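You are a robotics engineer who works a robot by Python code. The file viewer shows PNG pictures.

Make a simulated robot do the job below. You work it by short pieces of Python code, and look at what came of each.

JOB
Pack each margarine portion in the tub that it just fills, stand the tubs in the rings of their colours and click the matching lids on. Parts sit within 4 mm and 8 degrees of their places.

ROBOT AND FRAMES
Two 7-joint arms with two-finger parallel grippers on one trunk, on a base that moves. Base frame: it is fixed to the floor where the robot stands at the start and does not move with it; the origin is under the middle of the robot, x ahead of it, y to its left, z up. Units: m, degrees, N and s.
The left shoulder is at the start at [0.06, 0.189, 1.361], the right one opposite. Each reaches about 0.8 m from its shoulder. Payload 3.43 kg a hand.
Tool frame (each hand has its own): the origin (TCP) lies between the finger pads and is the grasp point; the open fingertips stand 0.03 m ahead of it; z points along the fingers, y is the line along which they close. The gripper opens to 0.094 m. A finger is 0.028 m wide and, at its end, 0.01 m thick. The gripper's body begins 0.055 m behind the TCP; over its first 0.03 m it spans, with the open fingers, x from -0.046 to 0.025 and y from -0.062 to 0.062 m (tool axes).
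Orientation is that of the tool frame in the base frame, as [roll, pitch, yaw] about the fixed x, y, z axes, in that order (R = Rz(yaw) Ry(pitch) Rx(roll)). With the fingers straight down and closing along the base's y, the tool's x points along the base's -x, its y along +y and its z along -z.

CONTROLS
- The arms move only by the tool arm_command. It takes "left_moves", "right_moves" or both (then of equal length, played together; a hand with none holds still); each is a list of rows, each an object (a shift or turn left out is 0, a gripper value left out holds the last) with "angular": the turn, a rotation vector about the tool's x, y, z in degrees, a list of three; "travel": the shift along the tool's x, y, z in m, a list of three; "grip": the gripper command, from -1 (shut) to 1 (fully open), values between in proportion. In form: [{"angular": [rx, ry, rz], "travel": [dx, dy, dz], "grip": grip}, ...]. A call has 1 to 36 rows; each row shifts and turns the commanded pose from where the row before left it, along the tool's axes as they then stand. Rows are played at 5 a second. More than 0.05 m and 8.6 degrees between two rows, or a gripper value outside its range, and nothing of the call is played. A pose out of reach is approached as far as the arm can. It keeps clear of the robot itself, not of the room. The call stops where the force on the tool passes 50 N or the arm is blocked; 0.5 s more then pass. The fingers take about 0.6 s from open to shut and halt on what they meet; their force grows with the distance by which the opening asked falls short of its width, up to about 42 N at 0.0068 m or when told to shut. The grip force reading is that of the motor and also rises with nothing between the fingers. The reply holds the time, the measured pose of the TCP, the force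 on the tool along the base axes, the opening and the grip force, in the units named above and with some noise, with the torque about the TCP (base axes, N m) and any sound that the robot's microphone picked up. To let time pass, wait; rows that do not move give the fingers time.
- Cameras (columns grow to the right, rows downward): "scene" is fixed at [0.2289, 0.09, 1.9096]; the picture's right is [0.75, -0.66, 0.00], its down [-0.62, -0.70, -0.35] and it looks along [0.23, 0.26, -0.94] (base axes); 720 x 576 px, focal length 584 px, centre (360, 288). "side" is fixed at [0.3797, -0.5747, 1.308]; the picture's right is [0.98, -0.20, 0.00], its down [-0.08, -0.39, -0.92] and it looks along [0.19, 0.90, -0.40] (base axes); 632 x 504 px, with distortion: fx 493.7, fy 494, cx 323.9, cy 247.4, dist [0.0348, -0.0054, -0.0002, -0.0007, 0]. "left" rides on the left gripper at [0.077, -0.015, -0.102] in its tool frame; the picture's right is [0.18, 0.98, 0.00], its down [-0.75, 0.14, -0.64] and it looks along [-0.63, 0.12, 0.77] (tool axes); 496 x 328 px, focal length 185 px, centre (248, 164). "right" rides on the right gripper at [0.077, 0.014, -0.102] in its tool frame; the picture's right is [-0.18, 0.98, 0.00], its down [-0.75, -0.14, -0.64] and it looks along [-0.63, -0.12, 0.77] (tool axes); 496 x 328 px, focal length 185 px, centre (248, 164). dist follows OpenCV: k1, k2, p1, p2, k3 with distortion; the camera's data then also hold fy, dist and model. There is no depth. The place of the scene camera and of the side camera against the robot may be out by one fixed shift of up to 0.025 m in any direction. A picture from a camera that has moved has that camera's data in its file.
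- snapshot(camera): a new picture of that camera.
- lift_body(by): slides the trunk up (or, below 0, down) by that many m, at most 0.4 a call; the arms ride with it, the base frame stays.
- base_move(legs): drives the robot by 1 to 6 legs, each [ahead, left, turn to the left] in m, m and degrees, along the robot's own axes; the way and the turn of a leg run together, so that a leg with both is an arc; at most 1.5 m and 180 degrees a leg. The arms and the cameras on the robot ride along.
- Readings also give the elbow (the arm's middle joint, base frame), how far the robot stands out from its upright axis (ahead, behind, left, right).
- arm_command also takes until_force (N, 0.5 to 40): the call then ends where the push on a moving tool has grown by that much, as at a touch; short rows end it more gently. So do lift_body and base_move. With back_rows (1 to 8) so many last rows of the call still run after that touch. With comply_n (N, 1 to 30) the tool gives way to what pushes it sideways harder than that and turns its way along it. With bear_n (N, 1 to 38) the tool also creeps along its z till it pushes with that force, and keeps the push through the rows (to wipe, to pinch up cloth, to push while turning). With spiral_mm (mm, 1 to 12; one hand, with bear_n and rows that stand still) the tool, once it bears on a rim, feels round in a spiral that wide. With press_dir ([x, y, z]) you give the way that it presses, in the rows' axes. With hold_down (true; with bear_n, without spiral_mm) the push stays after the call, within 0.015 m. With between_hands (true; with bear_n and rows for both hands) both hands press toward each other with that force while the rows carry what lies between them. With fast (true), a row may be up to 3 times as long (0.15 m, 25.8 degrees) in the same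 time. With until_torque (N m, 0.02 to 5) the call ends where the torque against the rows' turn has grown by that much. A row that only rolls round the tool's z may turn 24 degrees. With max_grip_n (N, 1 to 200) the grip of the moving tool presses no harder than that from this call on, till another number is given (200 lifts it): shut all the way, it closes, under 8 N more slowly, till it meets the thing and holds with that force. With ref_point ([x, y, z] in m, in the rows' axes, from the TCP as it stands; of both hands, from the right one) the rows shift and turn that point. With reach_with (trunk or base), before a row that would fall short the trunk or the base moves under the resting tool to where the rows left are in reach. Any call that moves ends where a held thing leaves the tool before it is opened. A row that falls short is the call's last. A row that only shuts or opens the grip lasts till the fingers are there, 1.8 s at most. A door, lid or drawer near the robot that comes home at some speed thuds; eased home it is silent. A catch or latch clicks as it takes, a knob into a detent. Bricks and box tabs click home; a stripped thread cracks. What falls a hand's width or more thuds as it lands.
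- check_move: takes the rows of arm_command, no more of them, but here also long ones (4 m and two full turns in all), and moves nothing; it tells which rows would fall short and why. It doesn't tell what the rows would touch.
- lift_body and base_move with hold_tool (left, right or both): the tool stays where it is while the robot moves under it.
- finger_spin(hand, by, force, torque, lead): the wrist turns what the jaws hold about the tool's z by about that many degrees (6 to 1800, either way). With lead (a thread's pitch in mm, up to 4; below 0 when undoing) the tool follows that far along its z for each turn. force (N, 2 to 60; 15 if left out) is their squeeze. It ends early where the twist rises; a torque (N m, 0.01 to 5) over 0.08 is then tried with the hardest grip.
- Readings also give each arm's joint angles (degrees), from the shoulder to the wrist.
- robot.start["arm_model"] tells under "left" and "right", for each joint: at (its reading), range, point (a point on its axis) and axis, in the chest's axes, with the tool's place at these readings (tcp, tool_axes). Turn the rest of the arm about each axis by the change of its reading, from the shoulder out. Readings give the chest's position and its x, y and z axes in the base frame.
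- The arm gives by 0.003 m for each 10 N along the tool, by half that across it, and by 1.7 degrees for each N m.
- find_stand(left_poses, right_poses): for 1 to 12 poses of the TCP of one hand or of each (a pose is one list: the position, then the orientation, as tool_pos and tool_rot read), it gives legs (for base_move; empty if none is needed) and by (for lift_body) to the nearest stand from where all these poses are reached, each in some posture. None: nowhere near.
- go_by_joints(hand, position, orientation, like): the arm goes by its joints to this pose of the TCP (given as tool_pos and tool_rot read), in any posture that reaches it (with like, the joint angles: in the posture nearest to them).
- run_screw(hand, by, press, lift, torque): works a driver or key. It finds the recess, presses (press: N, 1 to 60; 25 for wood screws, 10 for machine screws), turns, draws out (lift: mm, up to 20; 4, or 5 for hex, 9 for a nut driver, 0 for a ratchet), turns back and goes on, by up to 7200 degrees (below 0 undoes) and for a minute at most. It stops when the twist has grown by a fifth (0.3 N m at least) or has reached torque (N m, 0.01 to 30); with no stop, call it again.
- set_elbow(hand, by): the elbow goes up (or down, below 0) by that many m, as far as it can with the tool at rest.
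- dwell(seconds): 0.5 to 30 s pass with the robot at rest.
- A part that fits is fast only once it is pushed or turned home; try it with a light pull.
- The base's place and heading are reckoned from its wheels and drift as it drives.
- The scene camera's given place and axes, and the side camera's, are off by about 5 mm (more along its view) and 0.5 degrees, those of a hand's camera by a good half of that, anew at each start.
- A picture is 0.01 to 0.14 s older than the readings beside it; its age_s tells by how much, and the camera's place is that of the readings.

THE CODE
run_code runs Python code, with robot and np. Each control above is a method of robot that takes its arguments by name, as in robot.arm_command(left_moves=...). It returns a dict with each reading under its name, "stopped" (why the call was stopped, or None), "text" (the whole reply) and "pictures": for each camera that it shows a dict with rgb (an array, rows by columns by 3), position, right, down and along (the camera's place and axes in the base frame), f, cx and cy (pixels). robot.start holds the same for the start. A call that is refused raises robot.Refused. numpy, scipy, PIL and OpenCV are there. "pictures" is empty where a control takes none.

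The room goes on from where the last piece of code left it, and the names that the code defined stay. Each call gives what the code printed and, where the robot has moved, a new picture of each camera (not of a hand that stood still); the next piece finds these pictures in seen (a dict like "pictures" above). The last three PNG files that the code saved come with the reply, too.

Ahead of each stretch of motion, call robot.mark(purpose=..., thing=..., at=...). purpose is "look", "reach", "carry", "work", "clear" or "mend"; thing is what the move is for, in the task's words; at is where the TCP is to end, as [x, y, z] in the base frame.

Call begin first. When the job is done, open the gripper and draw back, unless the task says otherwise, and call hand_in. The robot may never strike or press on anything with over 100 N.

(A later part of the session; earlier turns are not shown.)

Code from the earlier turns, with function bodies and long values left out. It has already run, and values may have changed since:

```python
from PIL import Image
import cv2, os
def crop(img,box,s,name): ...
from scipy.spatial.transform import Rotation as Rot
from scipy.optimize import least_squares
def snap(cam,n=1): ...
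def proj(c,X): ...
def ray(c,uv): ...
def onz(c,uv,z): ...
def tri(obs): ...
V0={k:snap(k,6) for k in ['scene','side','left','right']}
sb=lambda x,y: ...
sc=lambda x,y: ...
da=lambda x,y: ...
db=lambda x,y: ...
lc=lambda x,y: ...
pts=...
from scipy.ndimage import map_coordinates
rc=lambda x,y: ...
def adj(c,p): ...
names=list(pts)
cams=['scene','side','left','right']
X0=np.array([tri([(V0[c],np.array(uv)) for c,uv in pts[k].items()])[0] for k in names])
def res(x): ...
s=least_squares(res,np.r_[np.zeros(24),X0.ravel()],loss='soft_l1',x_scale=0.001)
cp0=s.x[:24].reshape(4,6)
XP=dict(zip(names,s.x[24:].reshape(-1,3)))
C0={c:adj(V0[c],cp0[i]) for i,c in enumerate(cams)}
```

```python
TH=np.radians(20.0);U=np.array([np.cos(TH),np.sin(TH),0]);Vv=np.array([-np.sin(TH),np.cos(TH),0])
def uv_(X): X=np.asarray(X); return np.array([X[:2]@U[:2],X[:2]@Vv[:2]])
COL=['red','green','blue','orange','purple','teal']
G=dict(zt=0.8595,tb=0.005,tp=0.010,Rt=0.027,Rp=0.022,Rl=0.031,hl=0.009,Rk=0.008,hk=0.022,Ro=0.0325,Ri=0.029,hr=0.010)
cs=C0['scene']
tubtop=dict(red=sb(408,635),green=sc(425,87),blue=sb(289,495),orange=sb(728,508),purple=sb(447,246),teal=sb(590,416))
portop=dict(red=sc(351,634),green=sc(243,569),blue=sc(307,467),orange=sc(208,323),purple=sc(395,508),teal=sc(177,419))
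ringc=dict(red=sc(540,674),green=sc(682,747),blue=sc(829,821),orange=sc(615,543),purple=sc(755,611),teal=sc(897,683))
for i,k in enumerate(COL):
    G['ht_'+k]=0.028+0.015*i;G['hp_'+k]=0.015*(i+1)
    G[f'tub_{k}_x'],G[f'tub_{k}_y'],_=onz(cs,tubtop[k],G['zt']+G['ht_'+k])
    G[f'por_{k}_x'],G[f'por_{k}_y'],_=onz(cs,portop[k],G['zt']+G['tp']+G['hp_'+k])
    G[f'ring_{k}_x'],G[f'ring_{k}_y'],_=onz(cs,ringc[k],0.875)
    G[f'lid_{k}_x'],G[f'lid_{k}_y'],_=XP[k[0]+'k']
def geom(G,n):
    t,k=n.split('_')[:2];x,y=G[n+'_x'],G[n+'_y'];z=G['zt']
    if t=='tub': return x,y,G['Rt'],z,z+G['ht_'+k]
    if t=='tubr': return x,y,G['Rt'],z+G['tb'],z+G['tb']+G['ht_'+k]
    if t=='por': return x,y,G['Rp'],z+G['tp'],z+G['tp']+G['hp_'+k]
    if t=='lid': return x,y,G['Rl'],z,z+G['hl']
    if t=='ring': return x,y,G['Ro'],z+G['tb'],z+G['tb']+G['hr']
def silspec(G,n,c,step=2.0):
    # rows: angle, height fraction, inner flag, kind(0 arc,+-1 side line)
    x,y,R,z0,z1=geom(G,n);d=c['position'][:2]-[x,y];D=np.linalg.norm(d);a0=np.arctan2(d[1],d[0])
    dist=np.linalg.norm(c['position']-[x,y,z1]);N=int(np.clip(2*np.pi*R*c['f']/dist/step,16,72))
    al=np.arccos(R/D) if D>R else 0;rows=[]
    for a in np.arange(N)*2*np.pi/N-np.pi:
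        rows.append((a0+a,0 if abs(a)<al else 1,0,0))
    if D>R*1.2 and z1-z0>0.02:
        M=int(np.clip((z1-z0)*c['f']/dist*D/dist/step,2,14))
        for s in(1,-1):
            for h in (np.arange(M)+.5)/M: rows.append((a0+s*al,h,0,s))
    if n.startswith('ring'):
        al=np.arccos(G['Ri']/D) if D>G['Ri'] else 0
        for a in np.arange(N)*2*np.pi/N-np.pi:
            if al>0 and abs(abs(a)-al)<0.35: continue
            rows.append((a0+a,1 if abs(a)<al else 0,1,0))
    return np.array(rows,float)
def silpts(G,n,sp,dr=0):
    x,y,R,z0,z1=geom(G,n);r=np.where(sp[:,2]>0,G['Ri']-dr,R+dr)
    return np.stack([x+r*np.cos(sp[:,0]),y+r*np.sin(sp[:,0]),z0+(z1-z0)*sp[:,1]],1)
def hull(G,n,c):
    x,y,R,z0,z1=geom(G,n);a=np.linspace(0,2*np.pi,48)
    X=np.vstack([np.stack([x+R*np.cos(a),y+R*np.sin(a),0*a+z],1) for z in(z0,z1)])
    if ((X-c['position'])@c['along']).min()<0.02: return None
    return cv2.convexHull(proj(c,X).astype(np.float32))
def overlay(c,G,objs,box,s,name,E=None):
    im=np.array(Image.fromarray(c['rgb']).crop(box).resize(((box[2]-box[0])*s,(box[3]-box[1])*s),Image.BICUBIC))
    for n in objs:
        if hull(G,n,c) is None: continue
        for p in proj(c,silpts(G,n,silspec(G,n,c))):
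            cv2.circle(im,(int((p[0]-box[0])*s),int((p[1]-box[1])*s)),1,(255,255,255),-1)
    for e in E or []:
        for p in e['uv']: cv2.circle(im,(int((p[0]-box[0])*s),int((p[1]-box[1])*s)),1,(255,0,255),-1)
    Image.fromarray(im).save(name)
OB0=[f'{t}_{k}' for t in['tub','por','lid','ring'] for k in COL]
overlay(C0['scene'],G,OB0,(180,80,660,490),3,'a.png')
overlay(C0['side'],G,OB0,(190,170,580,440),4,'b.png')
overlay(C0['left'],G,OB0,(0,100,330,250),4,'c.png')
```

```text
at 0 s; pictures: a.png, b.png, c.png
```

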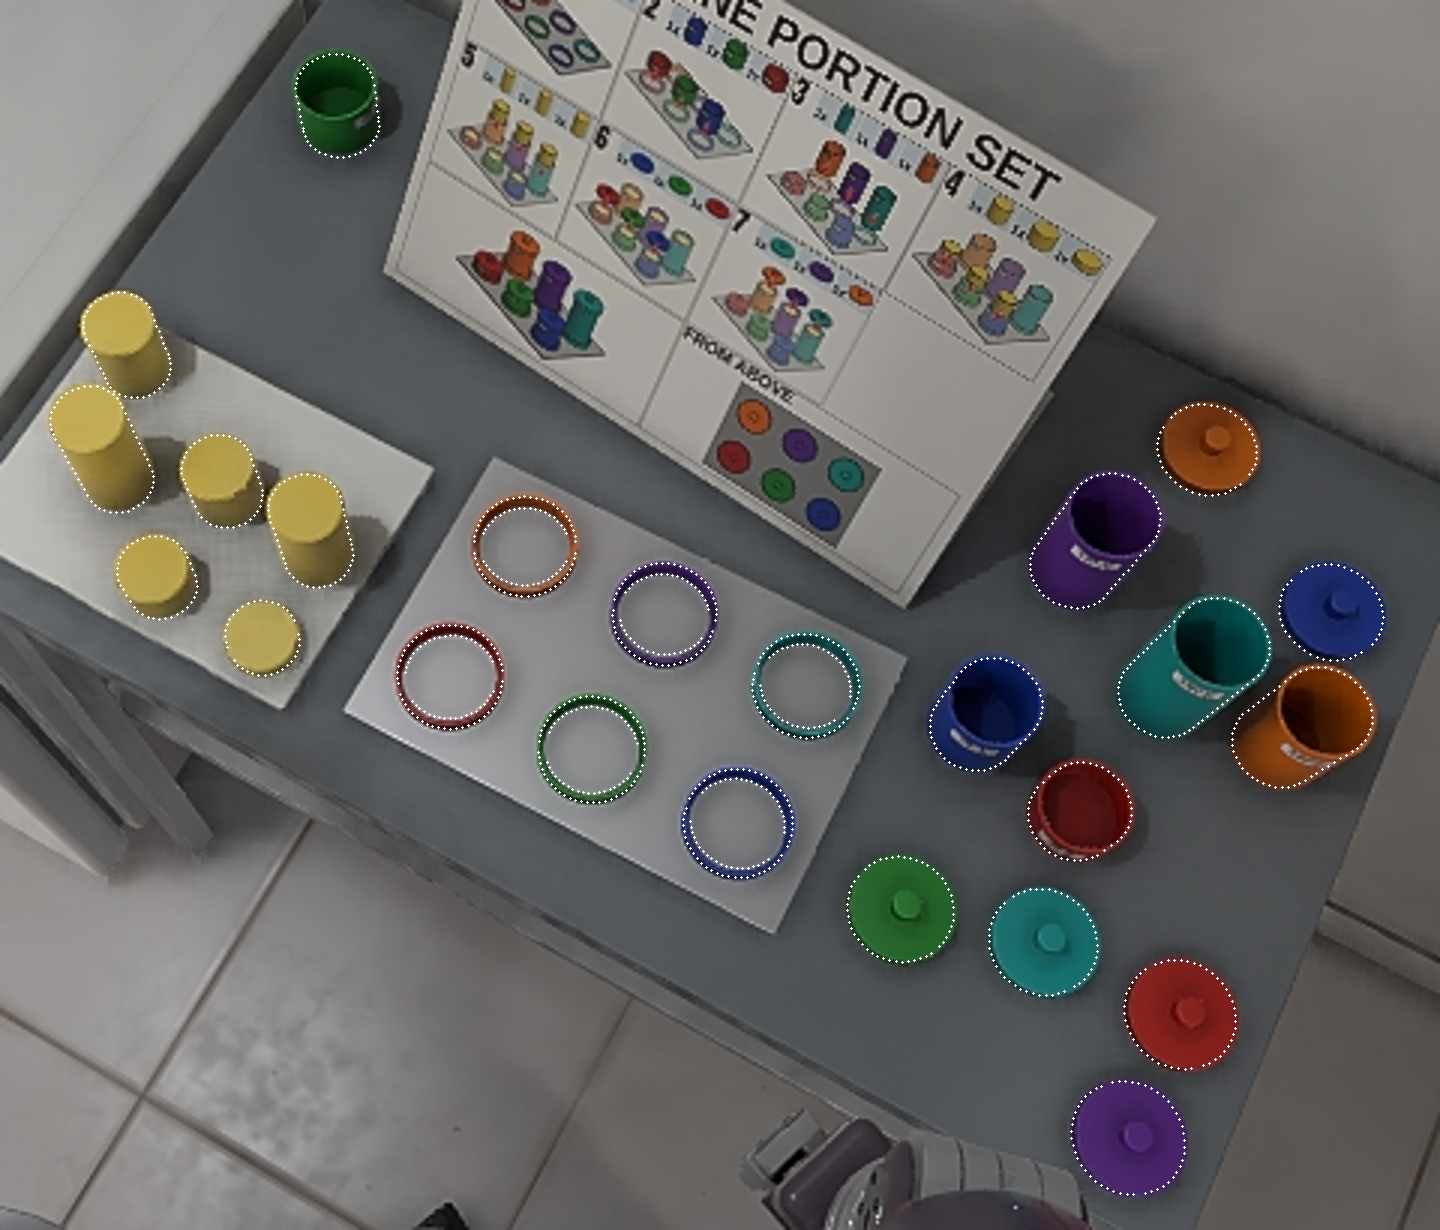

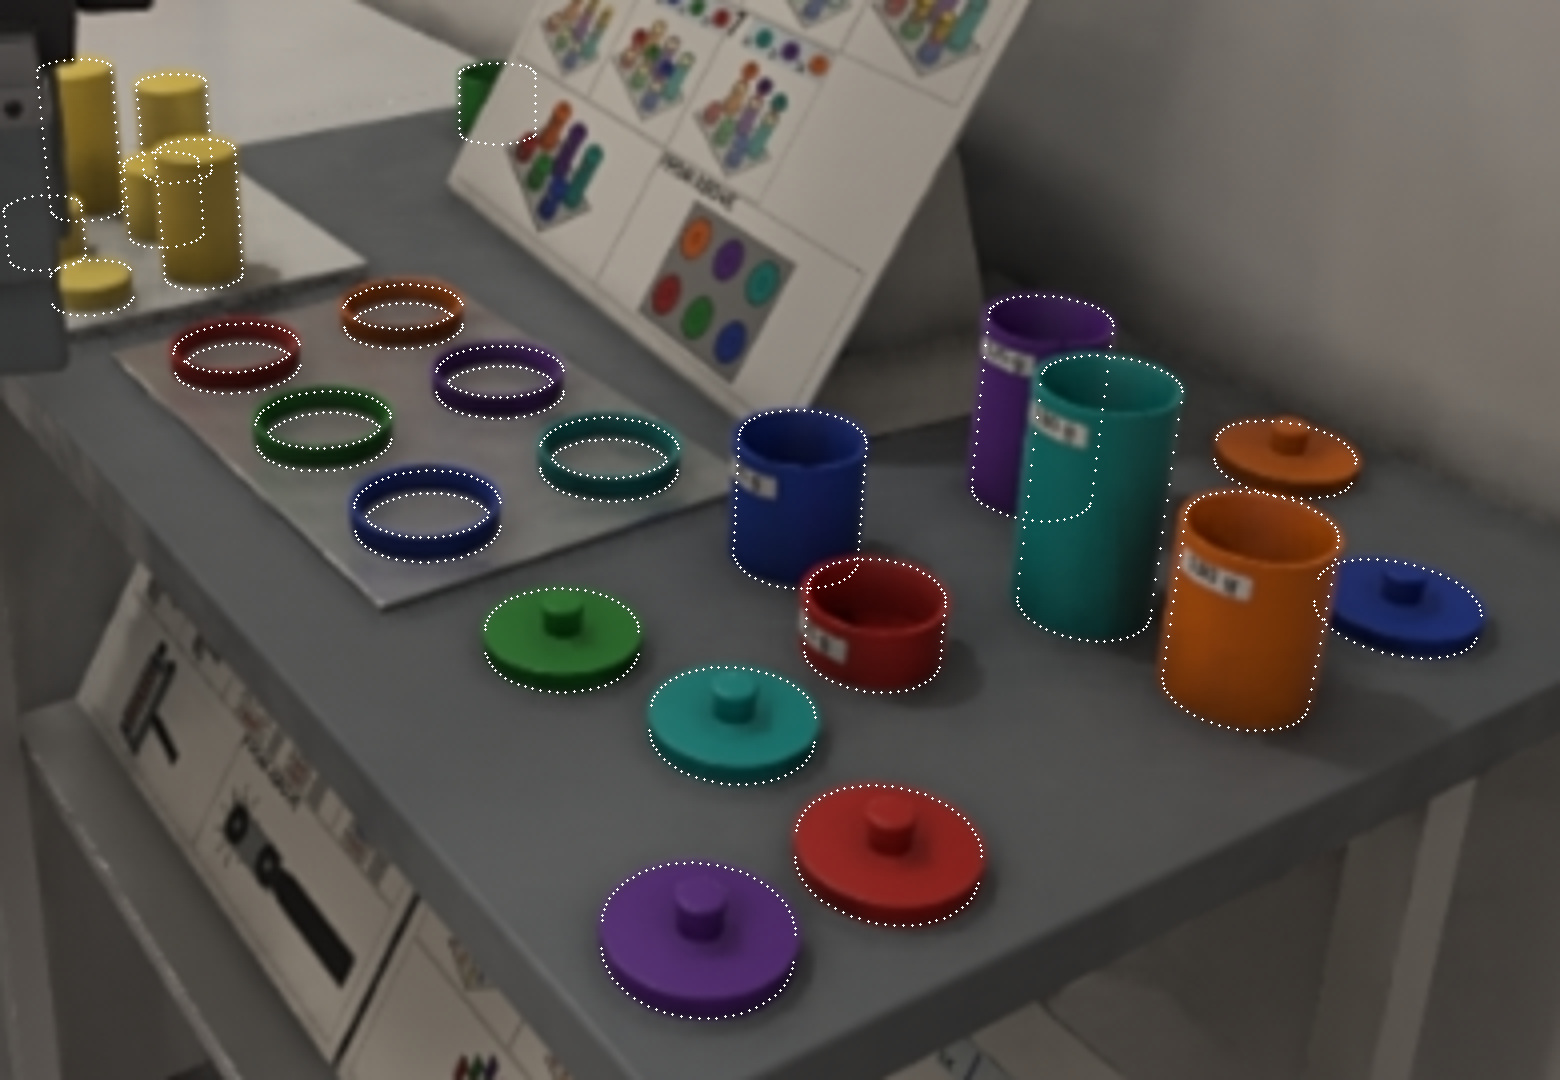

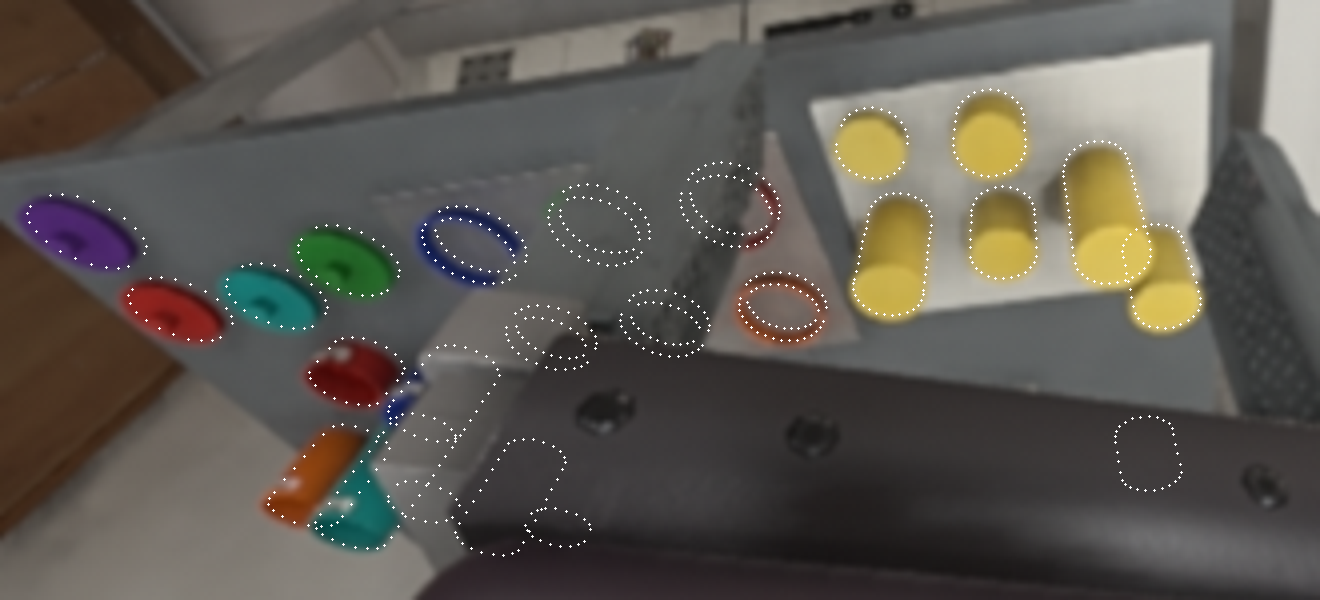

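```python
HUE=dict(red=0,green=120,blue=228,orange=25,purple=272,teal=177,yellow=50)
def hue_of(n): return HUE['yellow'] if n.startswith('por') else HUE[n.split('_')[1]]
def hsv(c):
    return cv2.cvtColor((np.clip(c,0,255)/255).astype(np.float32).reshape(-1,1,3),cv2.COLOR_RGB2HSV).reshape(c.shape)
def find_edges(img,p,nrm,hue,rng=2.5,w=2.0,anyout=False):
    ts=np.arange(-rng-w-.5,rng+w+.51,0.25);Q=p[:,None,:]+ts[None,:,None]*nrm[:,None,:]
    H,W=img.shape[:2];ok=(Q[...,0].min(1)>1)&(Q[...,0].max(1)<W-1)&(Q[...,1].min(1)>1)&(Q[...,1].max(1)<H-1)
    pr=np.stack([map_coordinates(img[...,k].astype(np.float32),[Q[...,1]-.5,Q[...,0]-.5],order=1,mode='nearest') for k in range(3)],-1)
    h=hsv(pr);isin=(np.abs((h[...,0]-hue+180)%360-180)<14)&(h[...,1]>0.45)
    t=np.zeros(len(p));k=int(w/0.25)
    for i in range(len(p)):
        if not ok[i]: continue
        cand=[j for j in range(k,len(ts)-k-1) if isin[i,j] and not isin[i,j+1]]
        if not cand: ok[i]=False;continue
        j=min(cand,key=lambda j:abs(ts[j]))
        a,b=pr[i,j-k],pr[i,j+k+1]
        if not isin[i,j-k] or isin[i,j+k+1] or (h[i,j+k+1,1]>0.4 and not anyout): ok[i]=False;continue
        d=(b-a);Wt=np.array([.299,.587,.114]);dl=d@Wt
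        m=dl*Wt*3+0.15*(d-dl)   # favour luma, which is sharper
        den=d@m
        if np.linalg.norm(d)<25 or den<=0: ok[i]=False;continue
        f=(pr[i,j-k:j+k+2]-a)@m/den
        cr=np.where((f[:-1]<.5)&(f[1:]>=.5))[0]
        if len(cr)==0: ok[i]=False;continue
        q=cr[np.argmin(np.abs(cr-k))];t[i]=ts[j-k+q]+0.25*(.5-f[q])/(f[q+1]-f[q])
    return p+t[:,None]*nrm,ok
def edges(G,c,objs,rng=2.5,mask=None):
    Hs={n:hull(G,n,c) for n in objs};out=[]
    for n in objs:
        if Hs[n] is None: continue
        sp=silspec(G,n,c);p=proj(c,silpts(G,n,sp))
        sp2=sp.copy();sp2[:,0]+=np.where(sp[:,3]==0,1e-3,0);sp2[:,1]+=np.where(sp[:,3]==0,0,1e-3)
        t=proj(c,silpts(G,n,sp2))-p;nr=np.stack([t[:,1],-t[:,0]],1);nr/=np.linalg.norm(nr,axis=1)[:,None]+1e-12
        nr*=np.sign(((proj(c,silpts(G,n,sp,1e-4))-p)*nr).sum(1))[:,None]
        px=c['f']/np.linalg.norm(c['position']-[*geom(G,n)[:2],G['zt']])
        q,ok=find_edges(c['rgb'],p,nr,hue_of(n),rng,1.25 if n.startswith('ring') and px<1000 else 2.0)
        for i in np.where(ok)[0]:
            for m in objs:
                if m!=n and Hs[m] is not None and cv2.pointPolygonTest(Hs[m],(float(p[i,0]),float(p[i,1])),True)>-2.5: ok[i]=False;break
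            if ok[i] and mask is not None and mask[int(q[i,1]),int(q[i,0])]: ok[i]=False
        if ok.sum()>=5: out.append(dict(n=n,sp=sp[ok],uv=q[ok],nr=nr[ok]))
    return out
for i,c in enumerate(cams):
    for j in range(6): G[f'c_{c}_{j}']=cp0[i,j]
    G[f'c_{c}_f']=0.0;G[f'c_{c}_e']=0.0
for j in 'xyt': G['e0_'+j]=0.0
def camof(G,v):
    nm=v['cam'];c=adj(v['c'],np.array([G[f'c_{nm}_{j}'] for j in range(6)]))
    s=1+G[f'c_{nm}_f'];c['f']=c['f']*s
    if 'fy' in c: c['fy']=c['fy']*s
    if nm in('left','right'):
        e=v['ep'];R=Rot.from_rotvec([0,0,G[f'e{e}_t']]).as_matrix()
        c['position']=R@c['position']+[G[f'e{e}_x'],G[f'e{e}_y'],0]
        for a in('right','down','along'): c[a]=R@c[a]
    return c
def prior(k):
    if k.startswith('c_'):
        _,c,j=k.split('_');h=c in('left','right')
        if j=='f': return 0.002
        if j=='e': return 0.0002
        return (0.003 if h else 0.015) if int(j)<3 else np.radians(0.3 if h else 0.5)
    if k[0]=='e' and k[1].isdigit(): return 0.02
    return None
EXTRA=[]
def BA(views,free,iters=2,rng=2.5,verbose=True,sig=0.35):
    for it in range(iters):
        for v in views:
            if not v.get('frozen'): v['E']=edges(G,camof(G,v),v['objs'],rng if it==0 else min(rng,2.0),v.get('mask'))
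        x0=np.array([G[k] for k in free])
        def vres(g,v):
            c=camof(g,v)
            if not v['E']: return np.zeros(0)
            X=np.vstack([silpts(g,e['n'],e['sp']) for e in v['E']])
            return (((proj(c,X)-np.vstack([e['uv'] for e in v['E']]))*np.vstack([e['nr'] for e in v['E']])).sum(1)+1000*g[f"c_{v['cam']}_e"])/sig
        def f(x):
            g=dict(G);g.update(zip(free,x))
            r=[vres(g,v) for v in views]
            r.append([x[i]/prior(k) if prior(k) else (x[i]-x0[i])/0.02 for i,k in enumerate(free)])
            for ex in EXTRA: r.append(np.atleast_1d(ex(g)))
            return np.concatenate(r)
        x=x0.copy();nv=sum(len(vres(G,v)) for v in views)
        r=f(x);J=np.stack([(f(x+1e-6*np.eye(len(x))[i])-r)/1e-6 for i in range(len(x))],1)
        for k in range(12):
            r=f(x);w=np.ones(len(r));w[:nv]=1/(1+(r[:nv]/(max(1.0,8*0.6**k)))**2)
            A=J.T@(J*w[:,None]);x=x-np.linalg.solve(A,J.T@(w*r))
        G.update(zip(free,x))
    sd=dict(zip(free,np.sqrt(np.diag(np.linalg.inv(A)))))
    if verbose:
        print([(v['cam'],len(vres(G,v)),round(float(np.median(np.abs(vres(G,v))))*sig,2) if v['E'] else None) for v in views])
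    return sd
VIEWS=[dict(cam=c,c=V0[c],ep=0,objs=list(OB0)) for c in cams]
free=[k for k in G if k not in('Rk','hk') and not k.startswith('e0')]
import time;t=time.time()
sd=BA(VIEWS,free,3);print(time.time()-t)
def report(sd):
    print({k:(round(G[k]*1000,1),round(sd.get(k,0)*1000,1)) for k in G if not k.endswith(('_x','_y')) or k[0]=='e'}.__repr__().replace('np.float64',''))
report(sd)
for n in OB0: print(n,np.array(geom(G,n)[:2]),uv_(geom(G,n)))
overlay(camof(G,VIEWS[3]),G,OB0,(180,20,496,230),4,'a.png',VIEWS[3]['E'])
overlay(camof(G,VIEWS[2]),G,OB0,(0,100,330,250),4,'c.png',VIEWS[2]['E'])
```

```text
[('scene', 1344, 0.22), ('side', 1258, 0.17), ('left', 420, 0.2), ('right', 449, 0.21)]
2.6162805557250977
{'zt': ((858.8), (3.1)), 'tb': ((5.2), (0.2)), 'tp': ((9.7), (0.3)), 'Rt': ((27.8), (0.2)), 'Rp': ((22.3), (0.2)), 'Rl': ((31.9), (0.2)), 'hl': ((8.6), (0.2)), 'Rk': (8.0, 0), 'hk': (22.0, 0), 'Ro': ((33.1), (0.2)), 'Ri': ((30.4), (0.2)), 'hr': ((9.8), (0.2)), 'ht_red': ((25.7), (0.3)), 'hp_red': ((12.8), (0.5)), 'ht_green': ((39.5), (0.5)), 'hp_green': ((29.9), (0.6)), 'ht_blue': ((56.4), (0.4)), 'hp_blue': ((44.0), (0.6)), 'ht_orange': ((74.2), (0.5)), 'hp_orange': ((60.9), (0.5)), 'ht_purple': ((88.7), (0.6)), 'hp_purple': ((77.2), (0.6)), 'ht_teal': ((104.1), (0.6)), 'hp_teal': ((90.1), (0.7)), 'c_scene_0': ((1.1), (2.4)), 'c_scene_1': ((-17.7), (2.6)), 'c_scene_2': ((8.3), (4.6)), 'c_scene_3': ((-15.6), (1.6)), 'c_scene_4': ((4.6), (1.6)), 'c_scene_5': ((-8.5), (2.7)), 'c_scene_f': ((-2.0), (1.8)), 'c_scene_e': ((0.1), (0.1)), 'c_side_0': ((5.2), (3.3)), 'c_side_1': ((-1.2), (2.6)), 'c_side_2': ((14.1), (4.7)), 'c_side_3': ((-3.7), (0.6)), 'c_side_4': ((4.3), (2.6)), 'c_side_5': ((1.5), (1.2)), 'c_side_f': ((-0.7), (1.5)), 'c_side_e': ((-0.0), (0.1)), 'c_left_0':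 ((-0.1), (2.5)), 'c_left_1': ((-1.8), (2.1)), 'c_left_2': ((-2.3), (2.2)), 'c_left_3': ((-2.7), (1.7)), 'c_left_4': ((-1.5), (2.0)), 'c_left_5': ((1.2), (2.2)), 'c_left_f': ((-0.7), (1.9)), 'c_left_e': ((-0.1), (0.0)), 'c_right_0': ((-0.1), (2.3)), 'c_right_1': ((1.2), (2.1)), 'c_right_2': ((1.5), (2.1)), 'c_right_3': ((10.4), (1.6)), 'c_right_4': ((-1.6), (2.0)), 'c_right_5': ((3.7), (2.2)), 'c_right_f': ((0.7), (1.8)), 'c_right_e': ((-0.1), (0.1)), 'e0_x': (0.0, 0), 'e0_y': (0.0, 0), 'e0_t': (0.0, 0)}
tub_red [0.6597 0.0717] [ 0.6445 -0.1583]
tub_green [0.6393 0.7588] [0.8603 0.4943]
tub_blue [0.6538 0.1509] [ 0.666  -0.0819]
tub_orange [0.7889 0.0177] [ 0.7473 -0.2532]
tub_purple [0.7799 0.1835] [ 0.7957 -0.0943]
tub_teal [0.7581 0.0868] [ 0.742  -0.1777]
por_red [0.3549 0.484 ] [0.499  0.3334]
por_green [0.3287 0.5566] [0.4993 0.4106]
por_blue [0.3994 0.5778] [0.5729 0.4064]
por_orange [0.4106 0.6906] [0.6221 0.5085]
por_purple [0.4179 0.5072] [0.5661 0.3337]
por_teal [0.3535 0.633 ] [0.5487 0.4739]
lid_red [ 0.6183 -0.0528] [ 0.5629 -0.2611]
lid_green [0.5382 0.0998] [ 0.5398 -0.0903]
lid_blue [0.8821 0.0532] [ 0.8471 -0.2517]
lid_orange [0.9091 0.1819] [ 0.9165 -0.1401]
lid_purple [ 0.5433 -0.0797] [ 0.4832 -0.2607]
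lid_teal [0.5889 0.0298] [ 0.5636 -0.1734]
ring_red [0.4275 0.3886] [0.5347 0.219 ]
ring_green [0.463  0.2954] [0.5361 0.1193]
ring_blue [0.4988 0.2023] [0.5379 0.0195]
ring_orange [0.5202 0.4236] [0.6337 0.2201]
ring_purple [0.5561 0.3308] [0.6357 0.1207]
ring_teal [0.5911 0.2372] [0.6366 0.0208]
at 0 s; pictures: a.png, c.png
```

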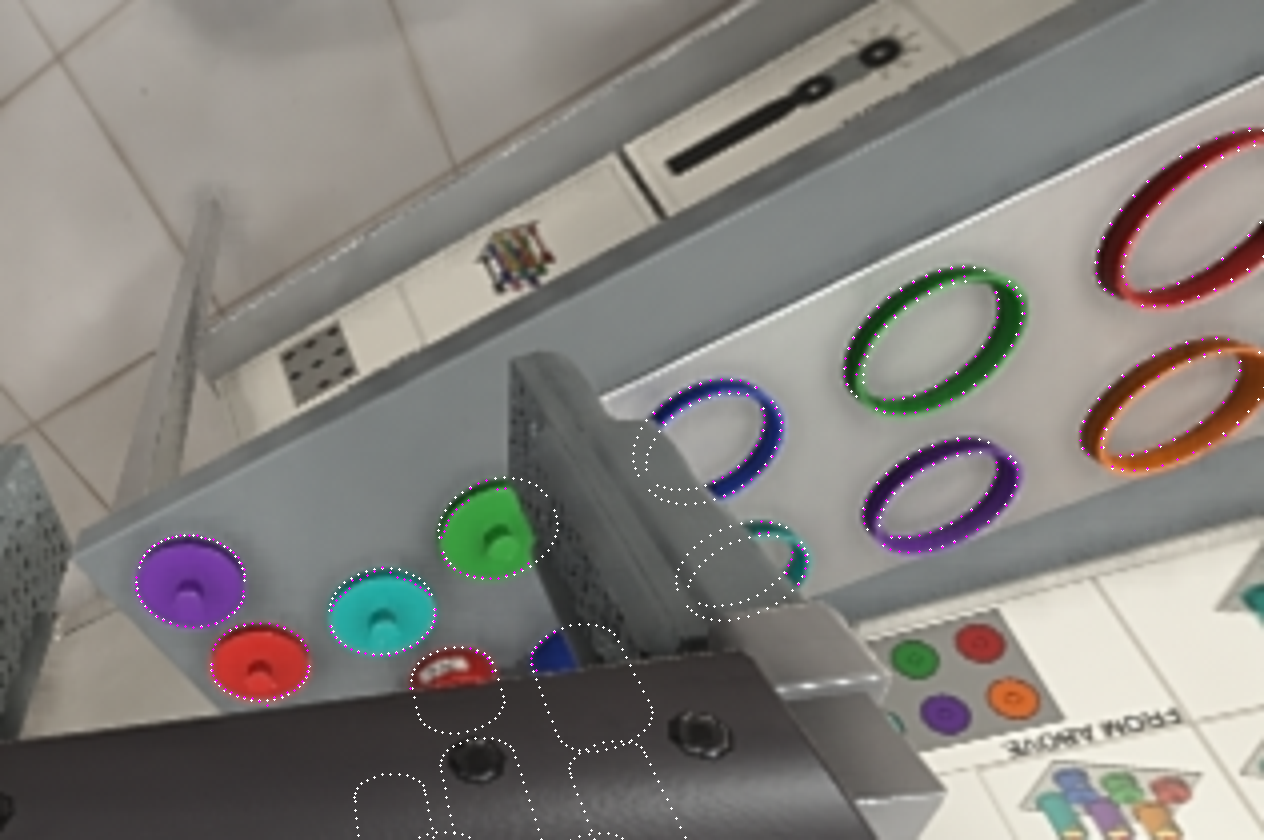

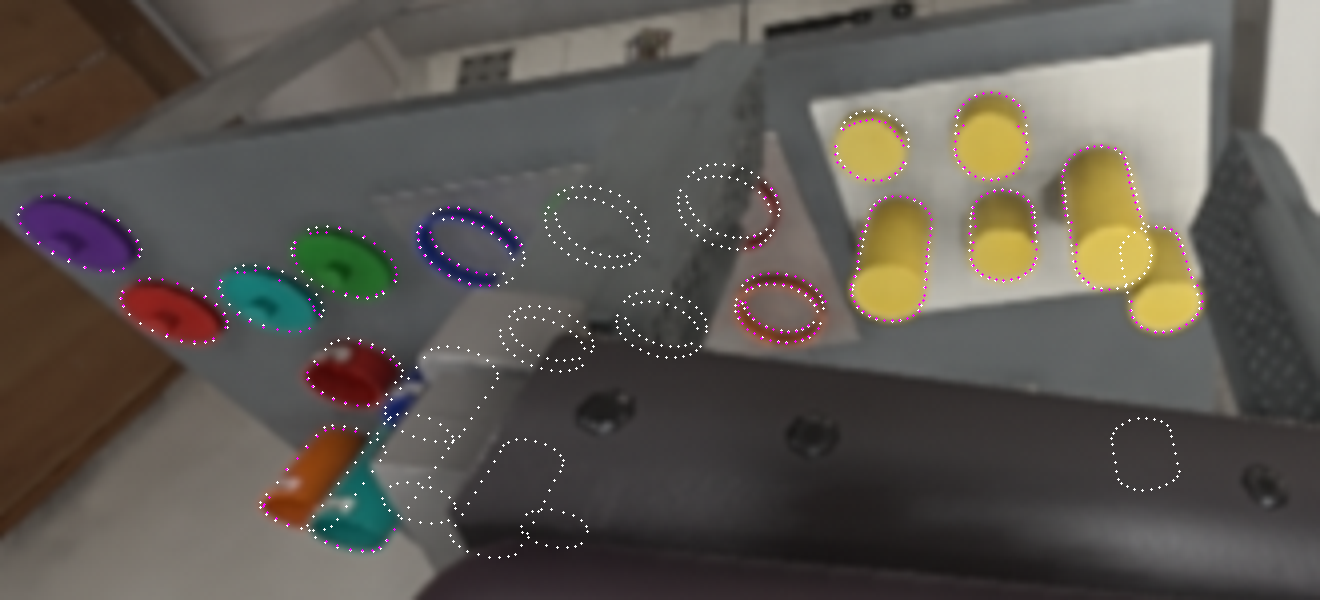

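```python
def find_edges(img,p,nrm,hue,rng=2.5,w=2.0,anyout=False):
    ts=np.arange(-rng-w-.5,rng+w+.51,0.25);Q=p[:,None,:]+ts[None,:,None]*nrm[:,None,:]
    H,W=img.shape[:2];ok=(Q[...,0].min(1)>1)&(Q[...,0].max(1)<W-1)&(Q[...,1].min(1)>1)&(Q[...,1].max(1)<H-1)
    pr=np.stack([map_coordinates(img[...,k].astype(np.float32),[Q[...,1]-.5,Q[...,0]-.5],order=1,mode='nearest') for k in range(3)],-1)
    h=hsv(pr);isin=(np.abs((h[...,0]-hue+180)%360-180)<14)&(h[...,1]>0.42)
    t=np.zeros(len(p));k=int(w/0.25)
    for i in range(len(p)):
        if not ok[i]: continue
        cand=[j for j in range(k,len(ts)-k-1) if isin[i,j] and not isin[i,j+1]]
        if not cand: ok[i]=False;continue
        j=min(cand,key=lambda j:abs(ts[j]))
        for rep in range(2):
            a,b=pr[i,j-k],pr[i,j+k+1]
            if not isin[i,j-k] or isin[i,j+k+1] or (h[i,j+k+1,1]>0.36 and not anyout): ok[i]=False;break
            m=b-a*(a@b)/(a@a);den=b@m
            if np.linalg.norm(m)<12: ok[i]=False;break
            f=pr[i,j-k:j+k+2]@m/den
            cr=np.where((f[:-1]<.5)&(f[1:]>=.5))[0]
            if len(cr)==0: ok[i]=False;break
            q=cr[np.argmin(np.abs(cr-k))];t[i]=ts[j-k+q]+0.25*(.5-f[q])/(f[q+1]-f[q])
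            j=int(np.clip(j-k+q,k,len(ts)-k-2))
    return p+t[:,None]*nrm,ok
sd=BA(VIEWS,free,3);report(sd)
for n in OB0: print(n,np.array(geom(G,n)[:2]),uv_(geom(G,n)))
overlay(camof(G,VIEWS[3]),G,OB0,(180,20,496,230),4,'a.png',VIEWS[3]['E'])
overlay(camof(G,VIEWS[0]),G,OB0,(400,200,660,490),5,'c.png',VIEWS[0]['E'])
def W(u,v,z): return u*U+v*Vv+[0,0,z]
def top(n): g=geom(G,n); return np.array([g[0],g[1],g[4]])
rp=[list(top(n)+[0,0,.02])+[180,0,200] for n in ['por_orange','tub_orange','tub_purple','por_red','ring_red']]
lp=[list(top(n)+[0,0,.02])+[180,0,200] for n in ['por_green','tub_green','ring_green']]
print(robot.find_stand(left_poses=lp,right_poses=rp)['text'])
rp=[list(top(n)+[0,0,.03])+[180,0,200] for n in ['lid_orange','lid_blue','lid_purple','ring_red','ring_orange']]
print(robot.find_stand(right_poses=rp)['text'])
```

```text
[('scene', 1388, 0.15), ('side', 1262, 0.13), ('left', 434, 0.12), ('right', 456, 0.14)]
{'zt': ((857.6), (3.0)), 'tb': ((4.8), (0.2)), 'tp': ((10.1), (0.3)), 'Rt': ((27.6), (0.2)), 'Rp': ((22.4), (0.2)), 'Rl': ((32.1), (0.2)), 'hl': ((8.2), (0.2)), 'Rk': (8.0, 0), 'hk': (22.0, 0), 'Ro': ((33.3), (0.2)), 'Ri': ((30.5), (0.2)), 'hr': ((10.4), (0.2)), 'ht_red': ((26.5), (0.3)), 'hp_red': ((14.0), (0.4)), 'ht_green': ((40.4), (0.5)), 'hp_green': ((29.5), (0.6)), 'ht_blue': ((57.3), (0.4)), 'hp_blue': ((43.7), (0.6)), 'ht_orange': ((71.9), (0.5)), 'hp_orange': ((58.9), (0.5)), 'ht_purple': ((86.2), (0.5)), 'hp_purple': ((74.3), (0.6)), 'ht_teal': ((101.4), (0.6)), 'hp_teal': ((89.3), (0.6)), 'c_scene_0': ((-3.6), (2.4)), 'c_scene_1': ((-13.4), (2.6)), 'c_scene_2': ((4.6), (4.6)), 'c_scene_3': ((-11.3), (1.6)), 'c_scene_4': ((9.3), (1.6)), 'c_scene_5': ((-11.8), (2.7)), 'c_scene_f': ((-0.2), (1.8)), 'c_scene_e': ((0.2), (0.0)), 'c_side_0':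 ((6.6), (3.3)), 'c_side_1': ((-2.2), (2.6)), 'c_side_2': ((9.2), (4.7)), 'c_side_3': ((-5.4), (0.5)), 'c_side_4': ((4.5), (2.6)), 'c_side_5': ((0.3), (1.2)), 'c_side_f': ((-0.0), (1.4)), 'c_side_e': ((0.0), (0.0)), 'c_left_0': ((-0.5), (2.5)), 'c_left_1': ((-0.1), (2.1)), 'c_left_2': ((-2.4), (2.2)), 'c_left_3': ((1.4), (1.5)), 'c_left_4': ((0.2), (2.0)), 'c_left_5': ((-0.1), (2.2)), 'c_left_f': ((-0.1), (1.9)), 'c_left_e': ((-0.2), (0.0)), 'c_right_0': ((0.1), (2.3)), 'c_right_1': ((-0.5), (2.1)), 'c_right_2': ((1.8), (2.1)), 'c_right_3': ((5.0), (1.5)), 'c_right_4': ((-2.5), (2.0)), 'c_right_5': ((4.0), (2.2)), 'c_right_f': ((0.7), (1.7)), 'c_right_e': ((-0.1), (0.0)), 'e0_x': (0.0, 0), 'e0_y': (0.0, 0), 'e0_t': (0.0, 0)}
tub_red [0.6623 0.0709] [ 0.6466 -0.1599]
tub_green [0.6407 0.7611] [0.8624 0.4961]
tub_blue [0.6562 0.151 ] [ 0.6682 -0.0826]
tub_orange [0.7924 0.0176] [ 0.7506 -0.2544]
tub_purple [0.7831 0.1834] [ 0.7986 -0.0955]
tub_teal [0.7611 0.0872] [ 0.745  -0.1784]
por_red [0.3548 0.483 ] [0.4986 0.3326]
por_green [0.3292 0.5568] [0.4997 0.4106]
por_blue [0.4001 0.5781] [0.5737 0.4064]
por_orange [0.4106 0.6912] [0.6223 0.5091]
por_purple [0.4187 0.508 ] [0.5672 0.3341]
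por_teal [0.3534 0.6339] [0.5489 0.4748]
lid_red [ 0.6208 -0.0537] [ 0.5651 -0.2628]
lid_green [0.5401 0.0993] [ 0.5415 -0.0914]
lid_blue [0.8867 0.0531] [ 0.8514 -0.2533]
lid_orange [0.9139 0.1825] [ 0.9213 -0.1411]
lid_purple [ 0.5454 -0.0807] [ 0.4849 -0.2624]
lid_teal [0.5907 0.0293] [ 0.5651 -0.1746]
ring_red [0.4286 0.389 ] [0.5358 0.219 ]
ring_green [0.4643 0.2957] [0.5375 0.119 ]
ring_blue [0.5002 0.2023] [0.5393 0.019 ]
ring_orange [0.5219 0.4246] [0.6357 0.2205]
ring_purple [0.5579 0.3315] [0.6376 0.1207]
ring_teal [0.5935 0.2379] [0.6391 0.0205]
legs: None
by: None
legs: [[0.3, 0.075, 0.0], [0.0, 0.0, 60.0]]
by: -0.1
at 0 s; pictures: scene, side, a.png, c.png
```

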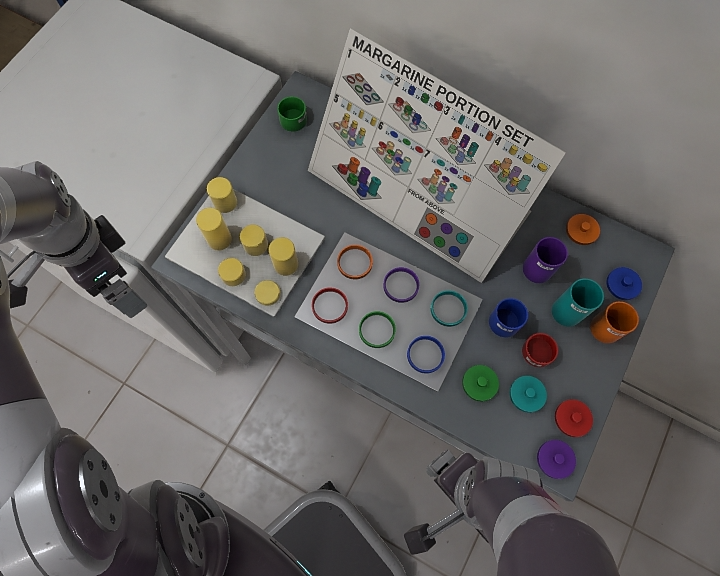

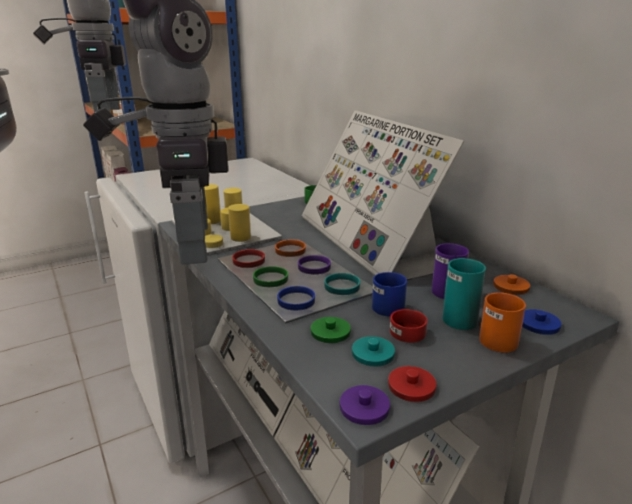

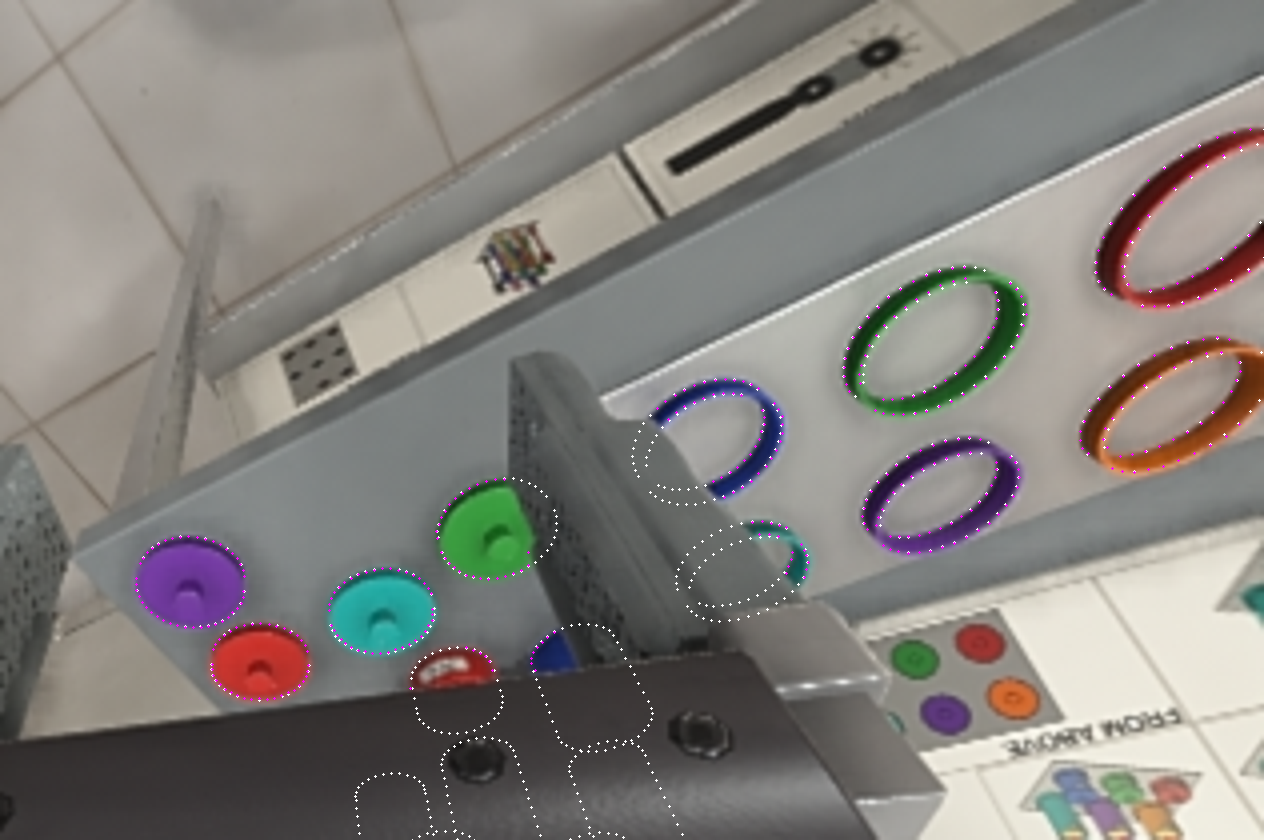

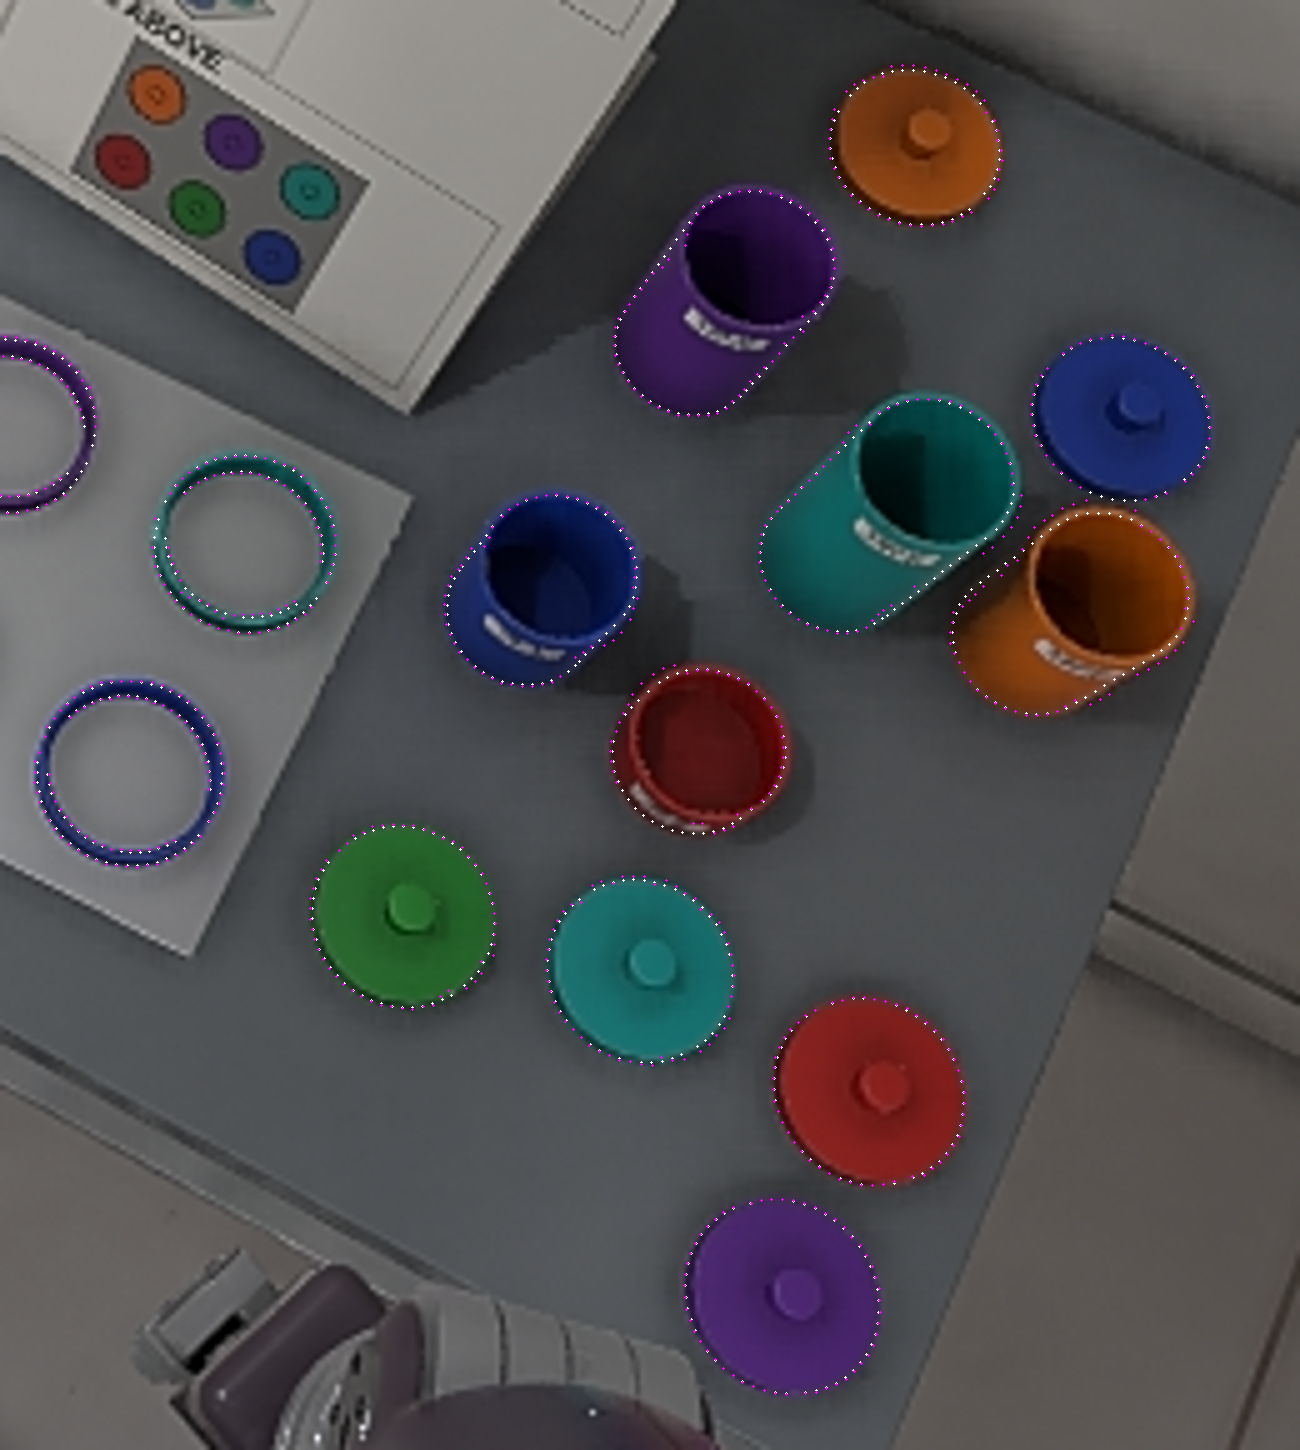

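```python
C={v['cam']:camof(G,v) for v in VIEWS}
def onplane(c,uv,n,d):
    r=ray(c,uv);return c['position']+r*(d-c['position']@n)/(r@n)
def T(X): return np.r_[uv_(X),X[2]]
print('feet',T(onz(C['side'],(203,473),0)),T(onz(C['right'],(232,68),0)),T(onz(C['scene'],(245,362),0)),T(onz(C['left'],(140,73),0)))
for u in [0.44,0.46,0.48]:
    print(u,[T(onplane(C['side'],p,U,u)) for p in [(197,350),(313,503)]],[T(onplane(C['right'],p,U,u)) for p in [(233,103),(368,20)]])
print('skirting',[T(onz(C['scene'],p,0)) for p in [(620,391),(719,441)]])
print('back edge',[T(onz(C['scene'],p,G['zt'])) for p in [(674,249),(560,197),(296,71)]])
print('fridge',T(tri([(C['scene'],np.array((280,75))),(C['side'],np.array((252,158)))])[0]),T(tri([(C['scene'],np.array((144,261))),(C['side'],np.array((158,224)))])[0]))
Y=np.array([0,1.,0]);sdc=lambda x,y:(x/4+20,y/4)
tcp=np.array([0.3494,0.006,1.1])
for nm,p in dict(box=(832,685),boxtop=(825,555),flange=(775,440),wrist=(770,130),wristL=(472,210),cam=(255,497),cambot=(320,562),bodyL=(550,580),bodyR=(752,580)).items():
    print(nm,onplane(C['side'],sdc(*p),Y,0.006)-tcp)
for nm,p in dict(tipL=(642,1053),tipR=(744,1049),midL=(634,968),midR=(735,962),topL=(612,810),topR=(725,806)).items():
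    print(nm,onplane(C['side'],sdc(*p),Y,0.006-0.057)-tcp)
crop(V0['scene']['rgb'],(0,330,480,576),3,'a.png')
crop(V0['side']['rgb'],(120,280,560,504),3,'b.png')
crop(V0['right']['rgb'],(0,0,496,328),3,'c.png')
```

```text
feet [0.4641 0.538  0.    ] [ 0.4382 -0.2872  0.    ] [0.4603 0.5363 0.    ] [ 0.4564 -0.2864  0.    ]
0.44 [array([0.44  , 0.3494, 0.5948]), array([ 0.44  , -0.2034,  0.6515])] [array([ 0.44  , -0.2368,  0.6001]), array([0.44  , 0.1863, 0.5891])]
0.46 [array([0.46  , 0.4248, 0.542 ]), array([ 0.46  , -0.1691,  0.6028])] [array([ 0.46  , -0.2552,  0.5321]), array([0.46  , 0.2158, 0.5199])]
0.48 [array([0.48  , 0.5002, 0.4891]), array([ 0.48  , -0.1348,  0.5542])] [array([ 0.48  , -0.2736,  0.4641]), array([0.48  , 0.2453, 0.4506])]
skirting [array([ 0.9753, -0.5933,  0.    ]), array([ 0.9776, -0.9284,  0.    ])]
back edge [array([ 0.9719, -0.3158,  0.8576]), array([ 0.9695, -0.0736,  0.8576]), array([0.9762, 0.5585, 0.8576])]
fridge [0.7471 0.4904 1.0359] [0.4437 0.5895 0.8435]
box [ 0.0456 -0.      0.0569]
boxtop [0.0465 0.     0.0943]
flange [0.0356 0.     0.126 ]
wrist [0.0414 0.     0.2034]
wristL [-0.0345  0.      0.1843]
cam [-0.0986  0.      0.1144]
cambot [-0.0858  0.      0.097 ]
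bodyL [-0.0281  0.      0.0901]
bodyR [0.0258 0.     0.0881]
tipL [-0.0142 -0.057  -0.029 ]
tipR [ 0.013  -0.057  -0.0304]
midL [-0.0135 -0.057  -0.0036]
midR [ 0.013 -0.057 -0.004]
topL [-0.0139 -0.057   0.0414]
topR [ 0.0147 -0.057   0.0406]
at 0 s; pictures: a.png, b.png, c.png
```

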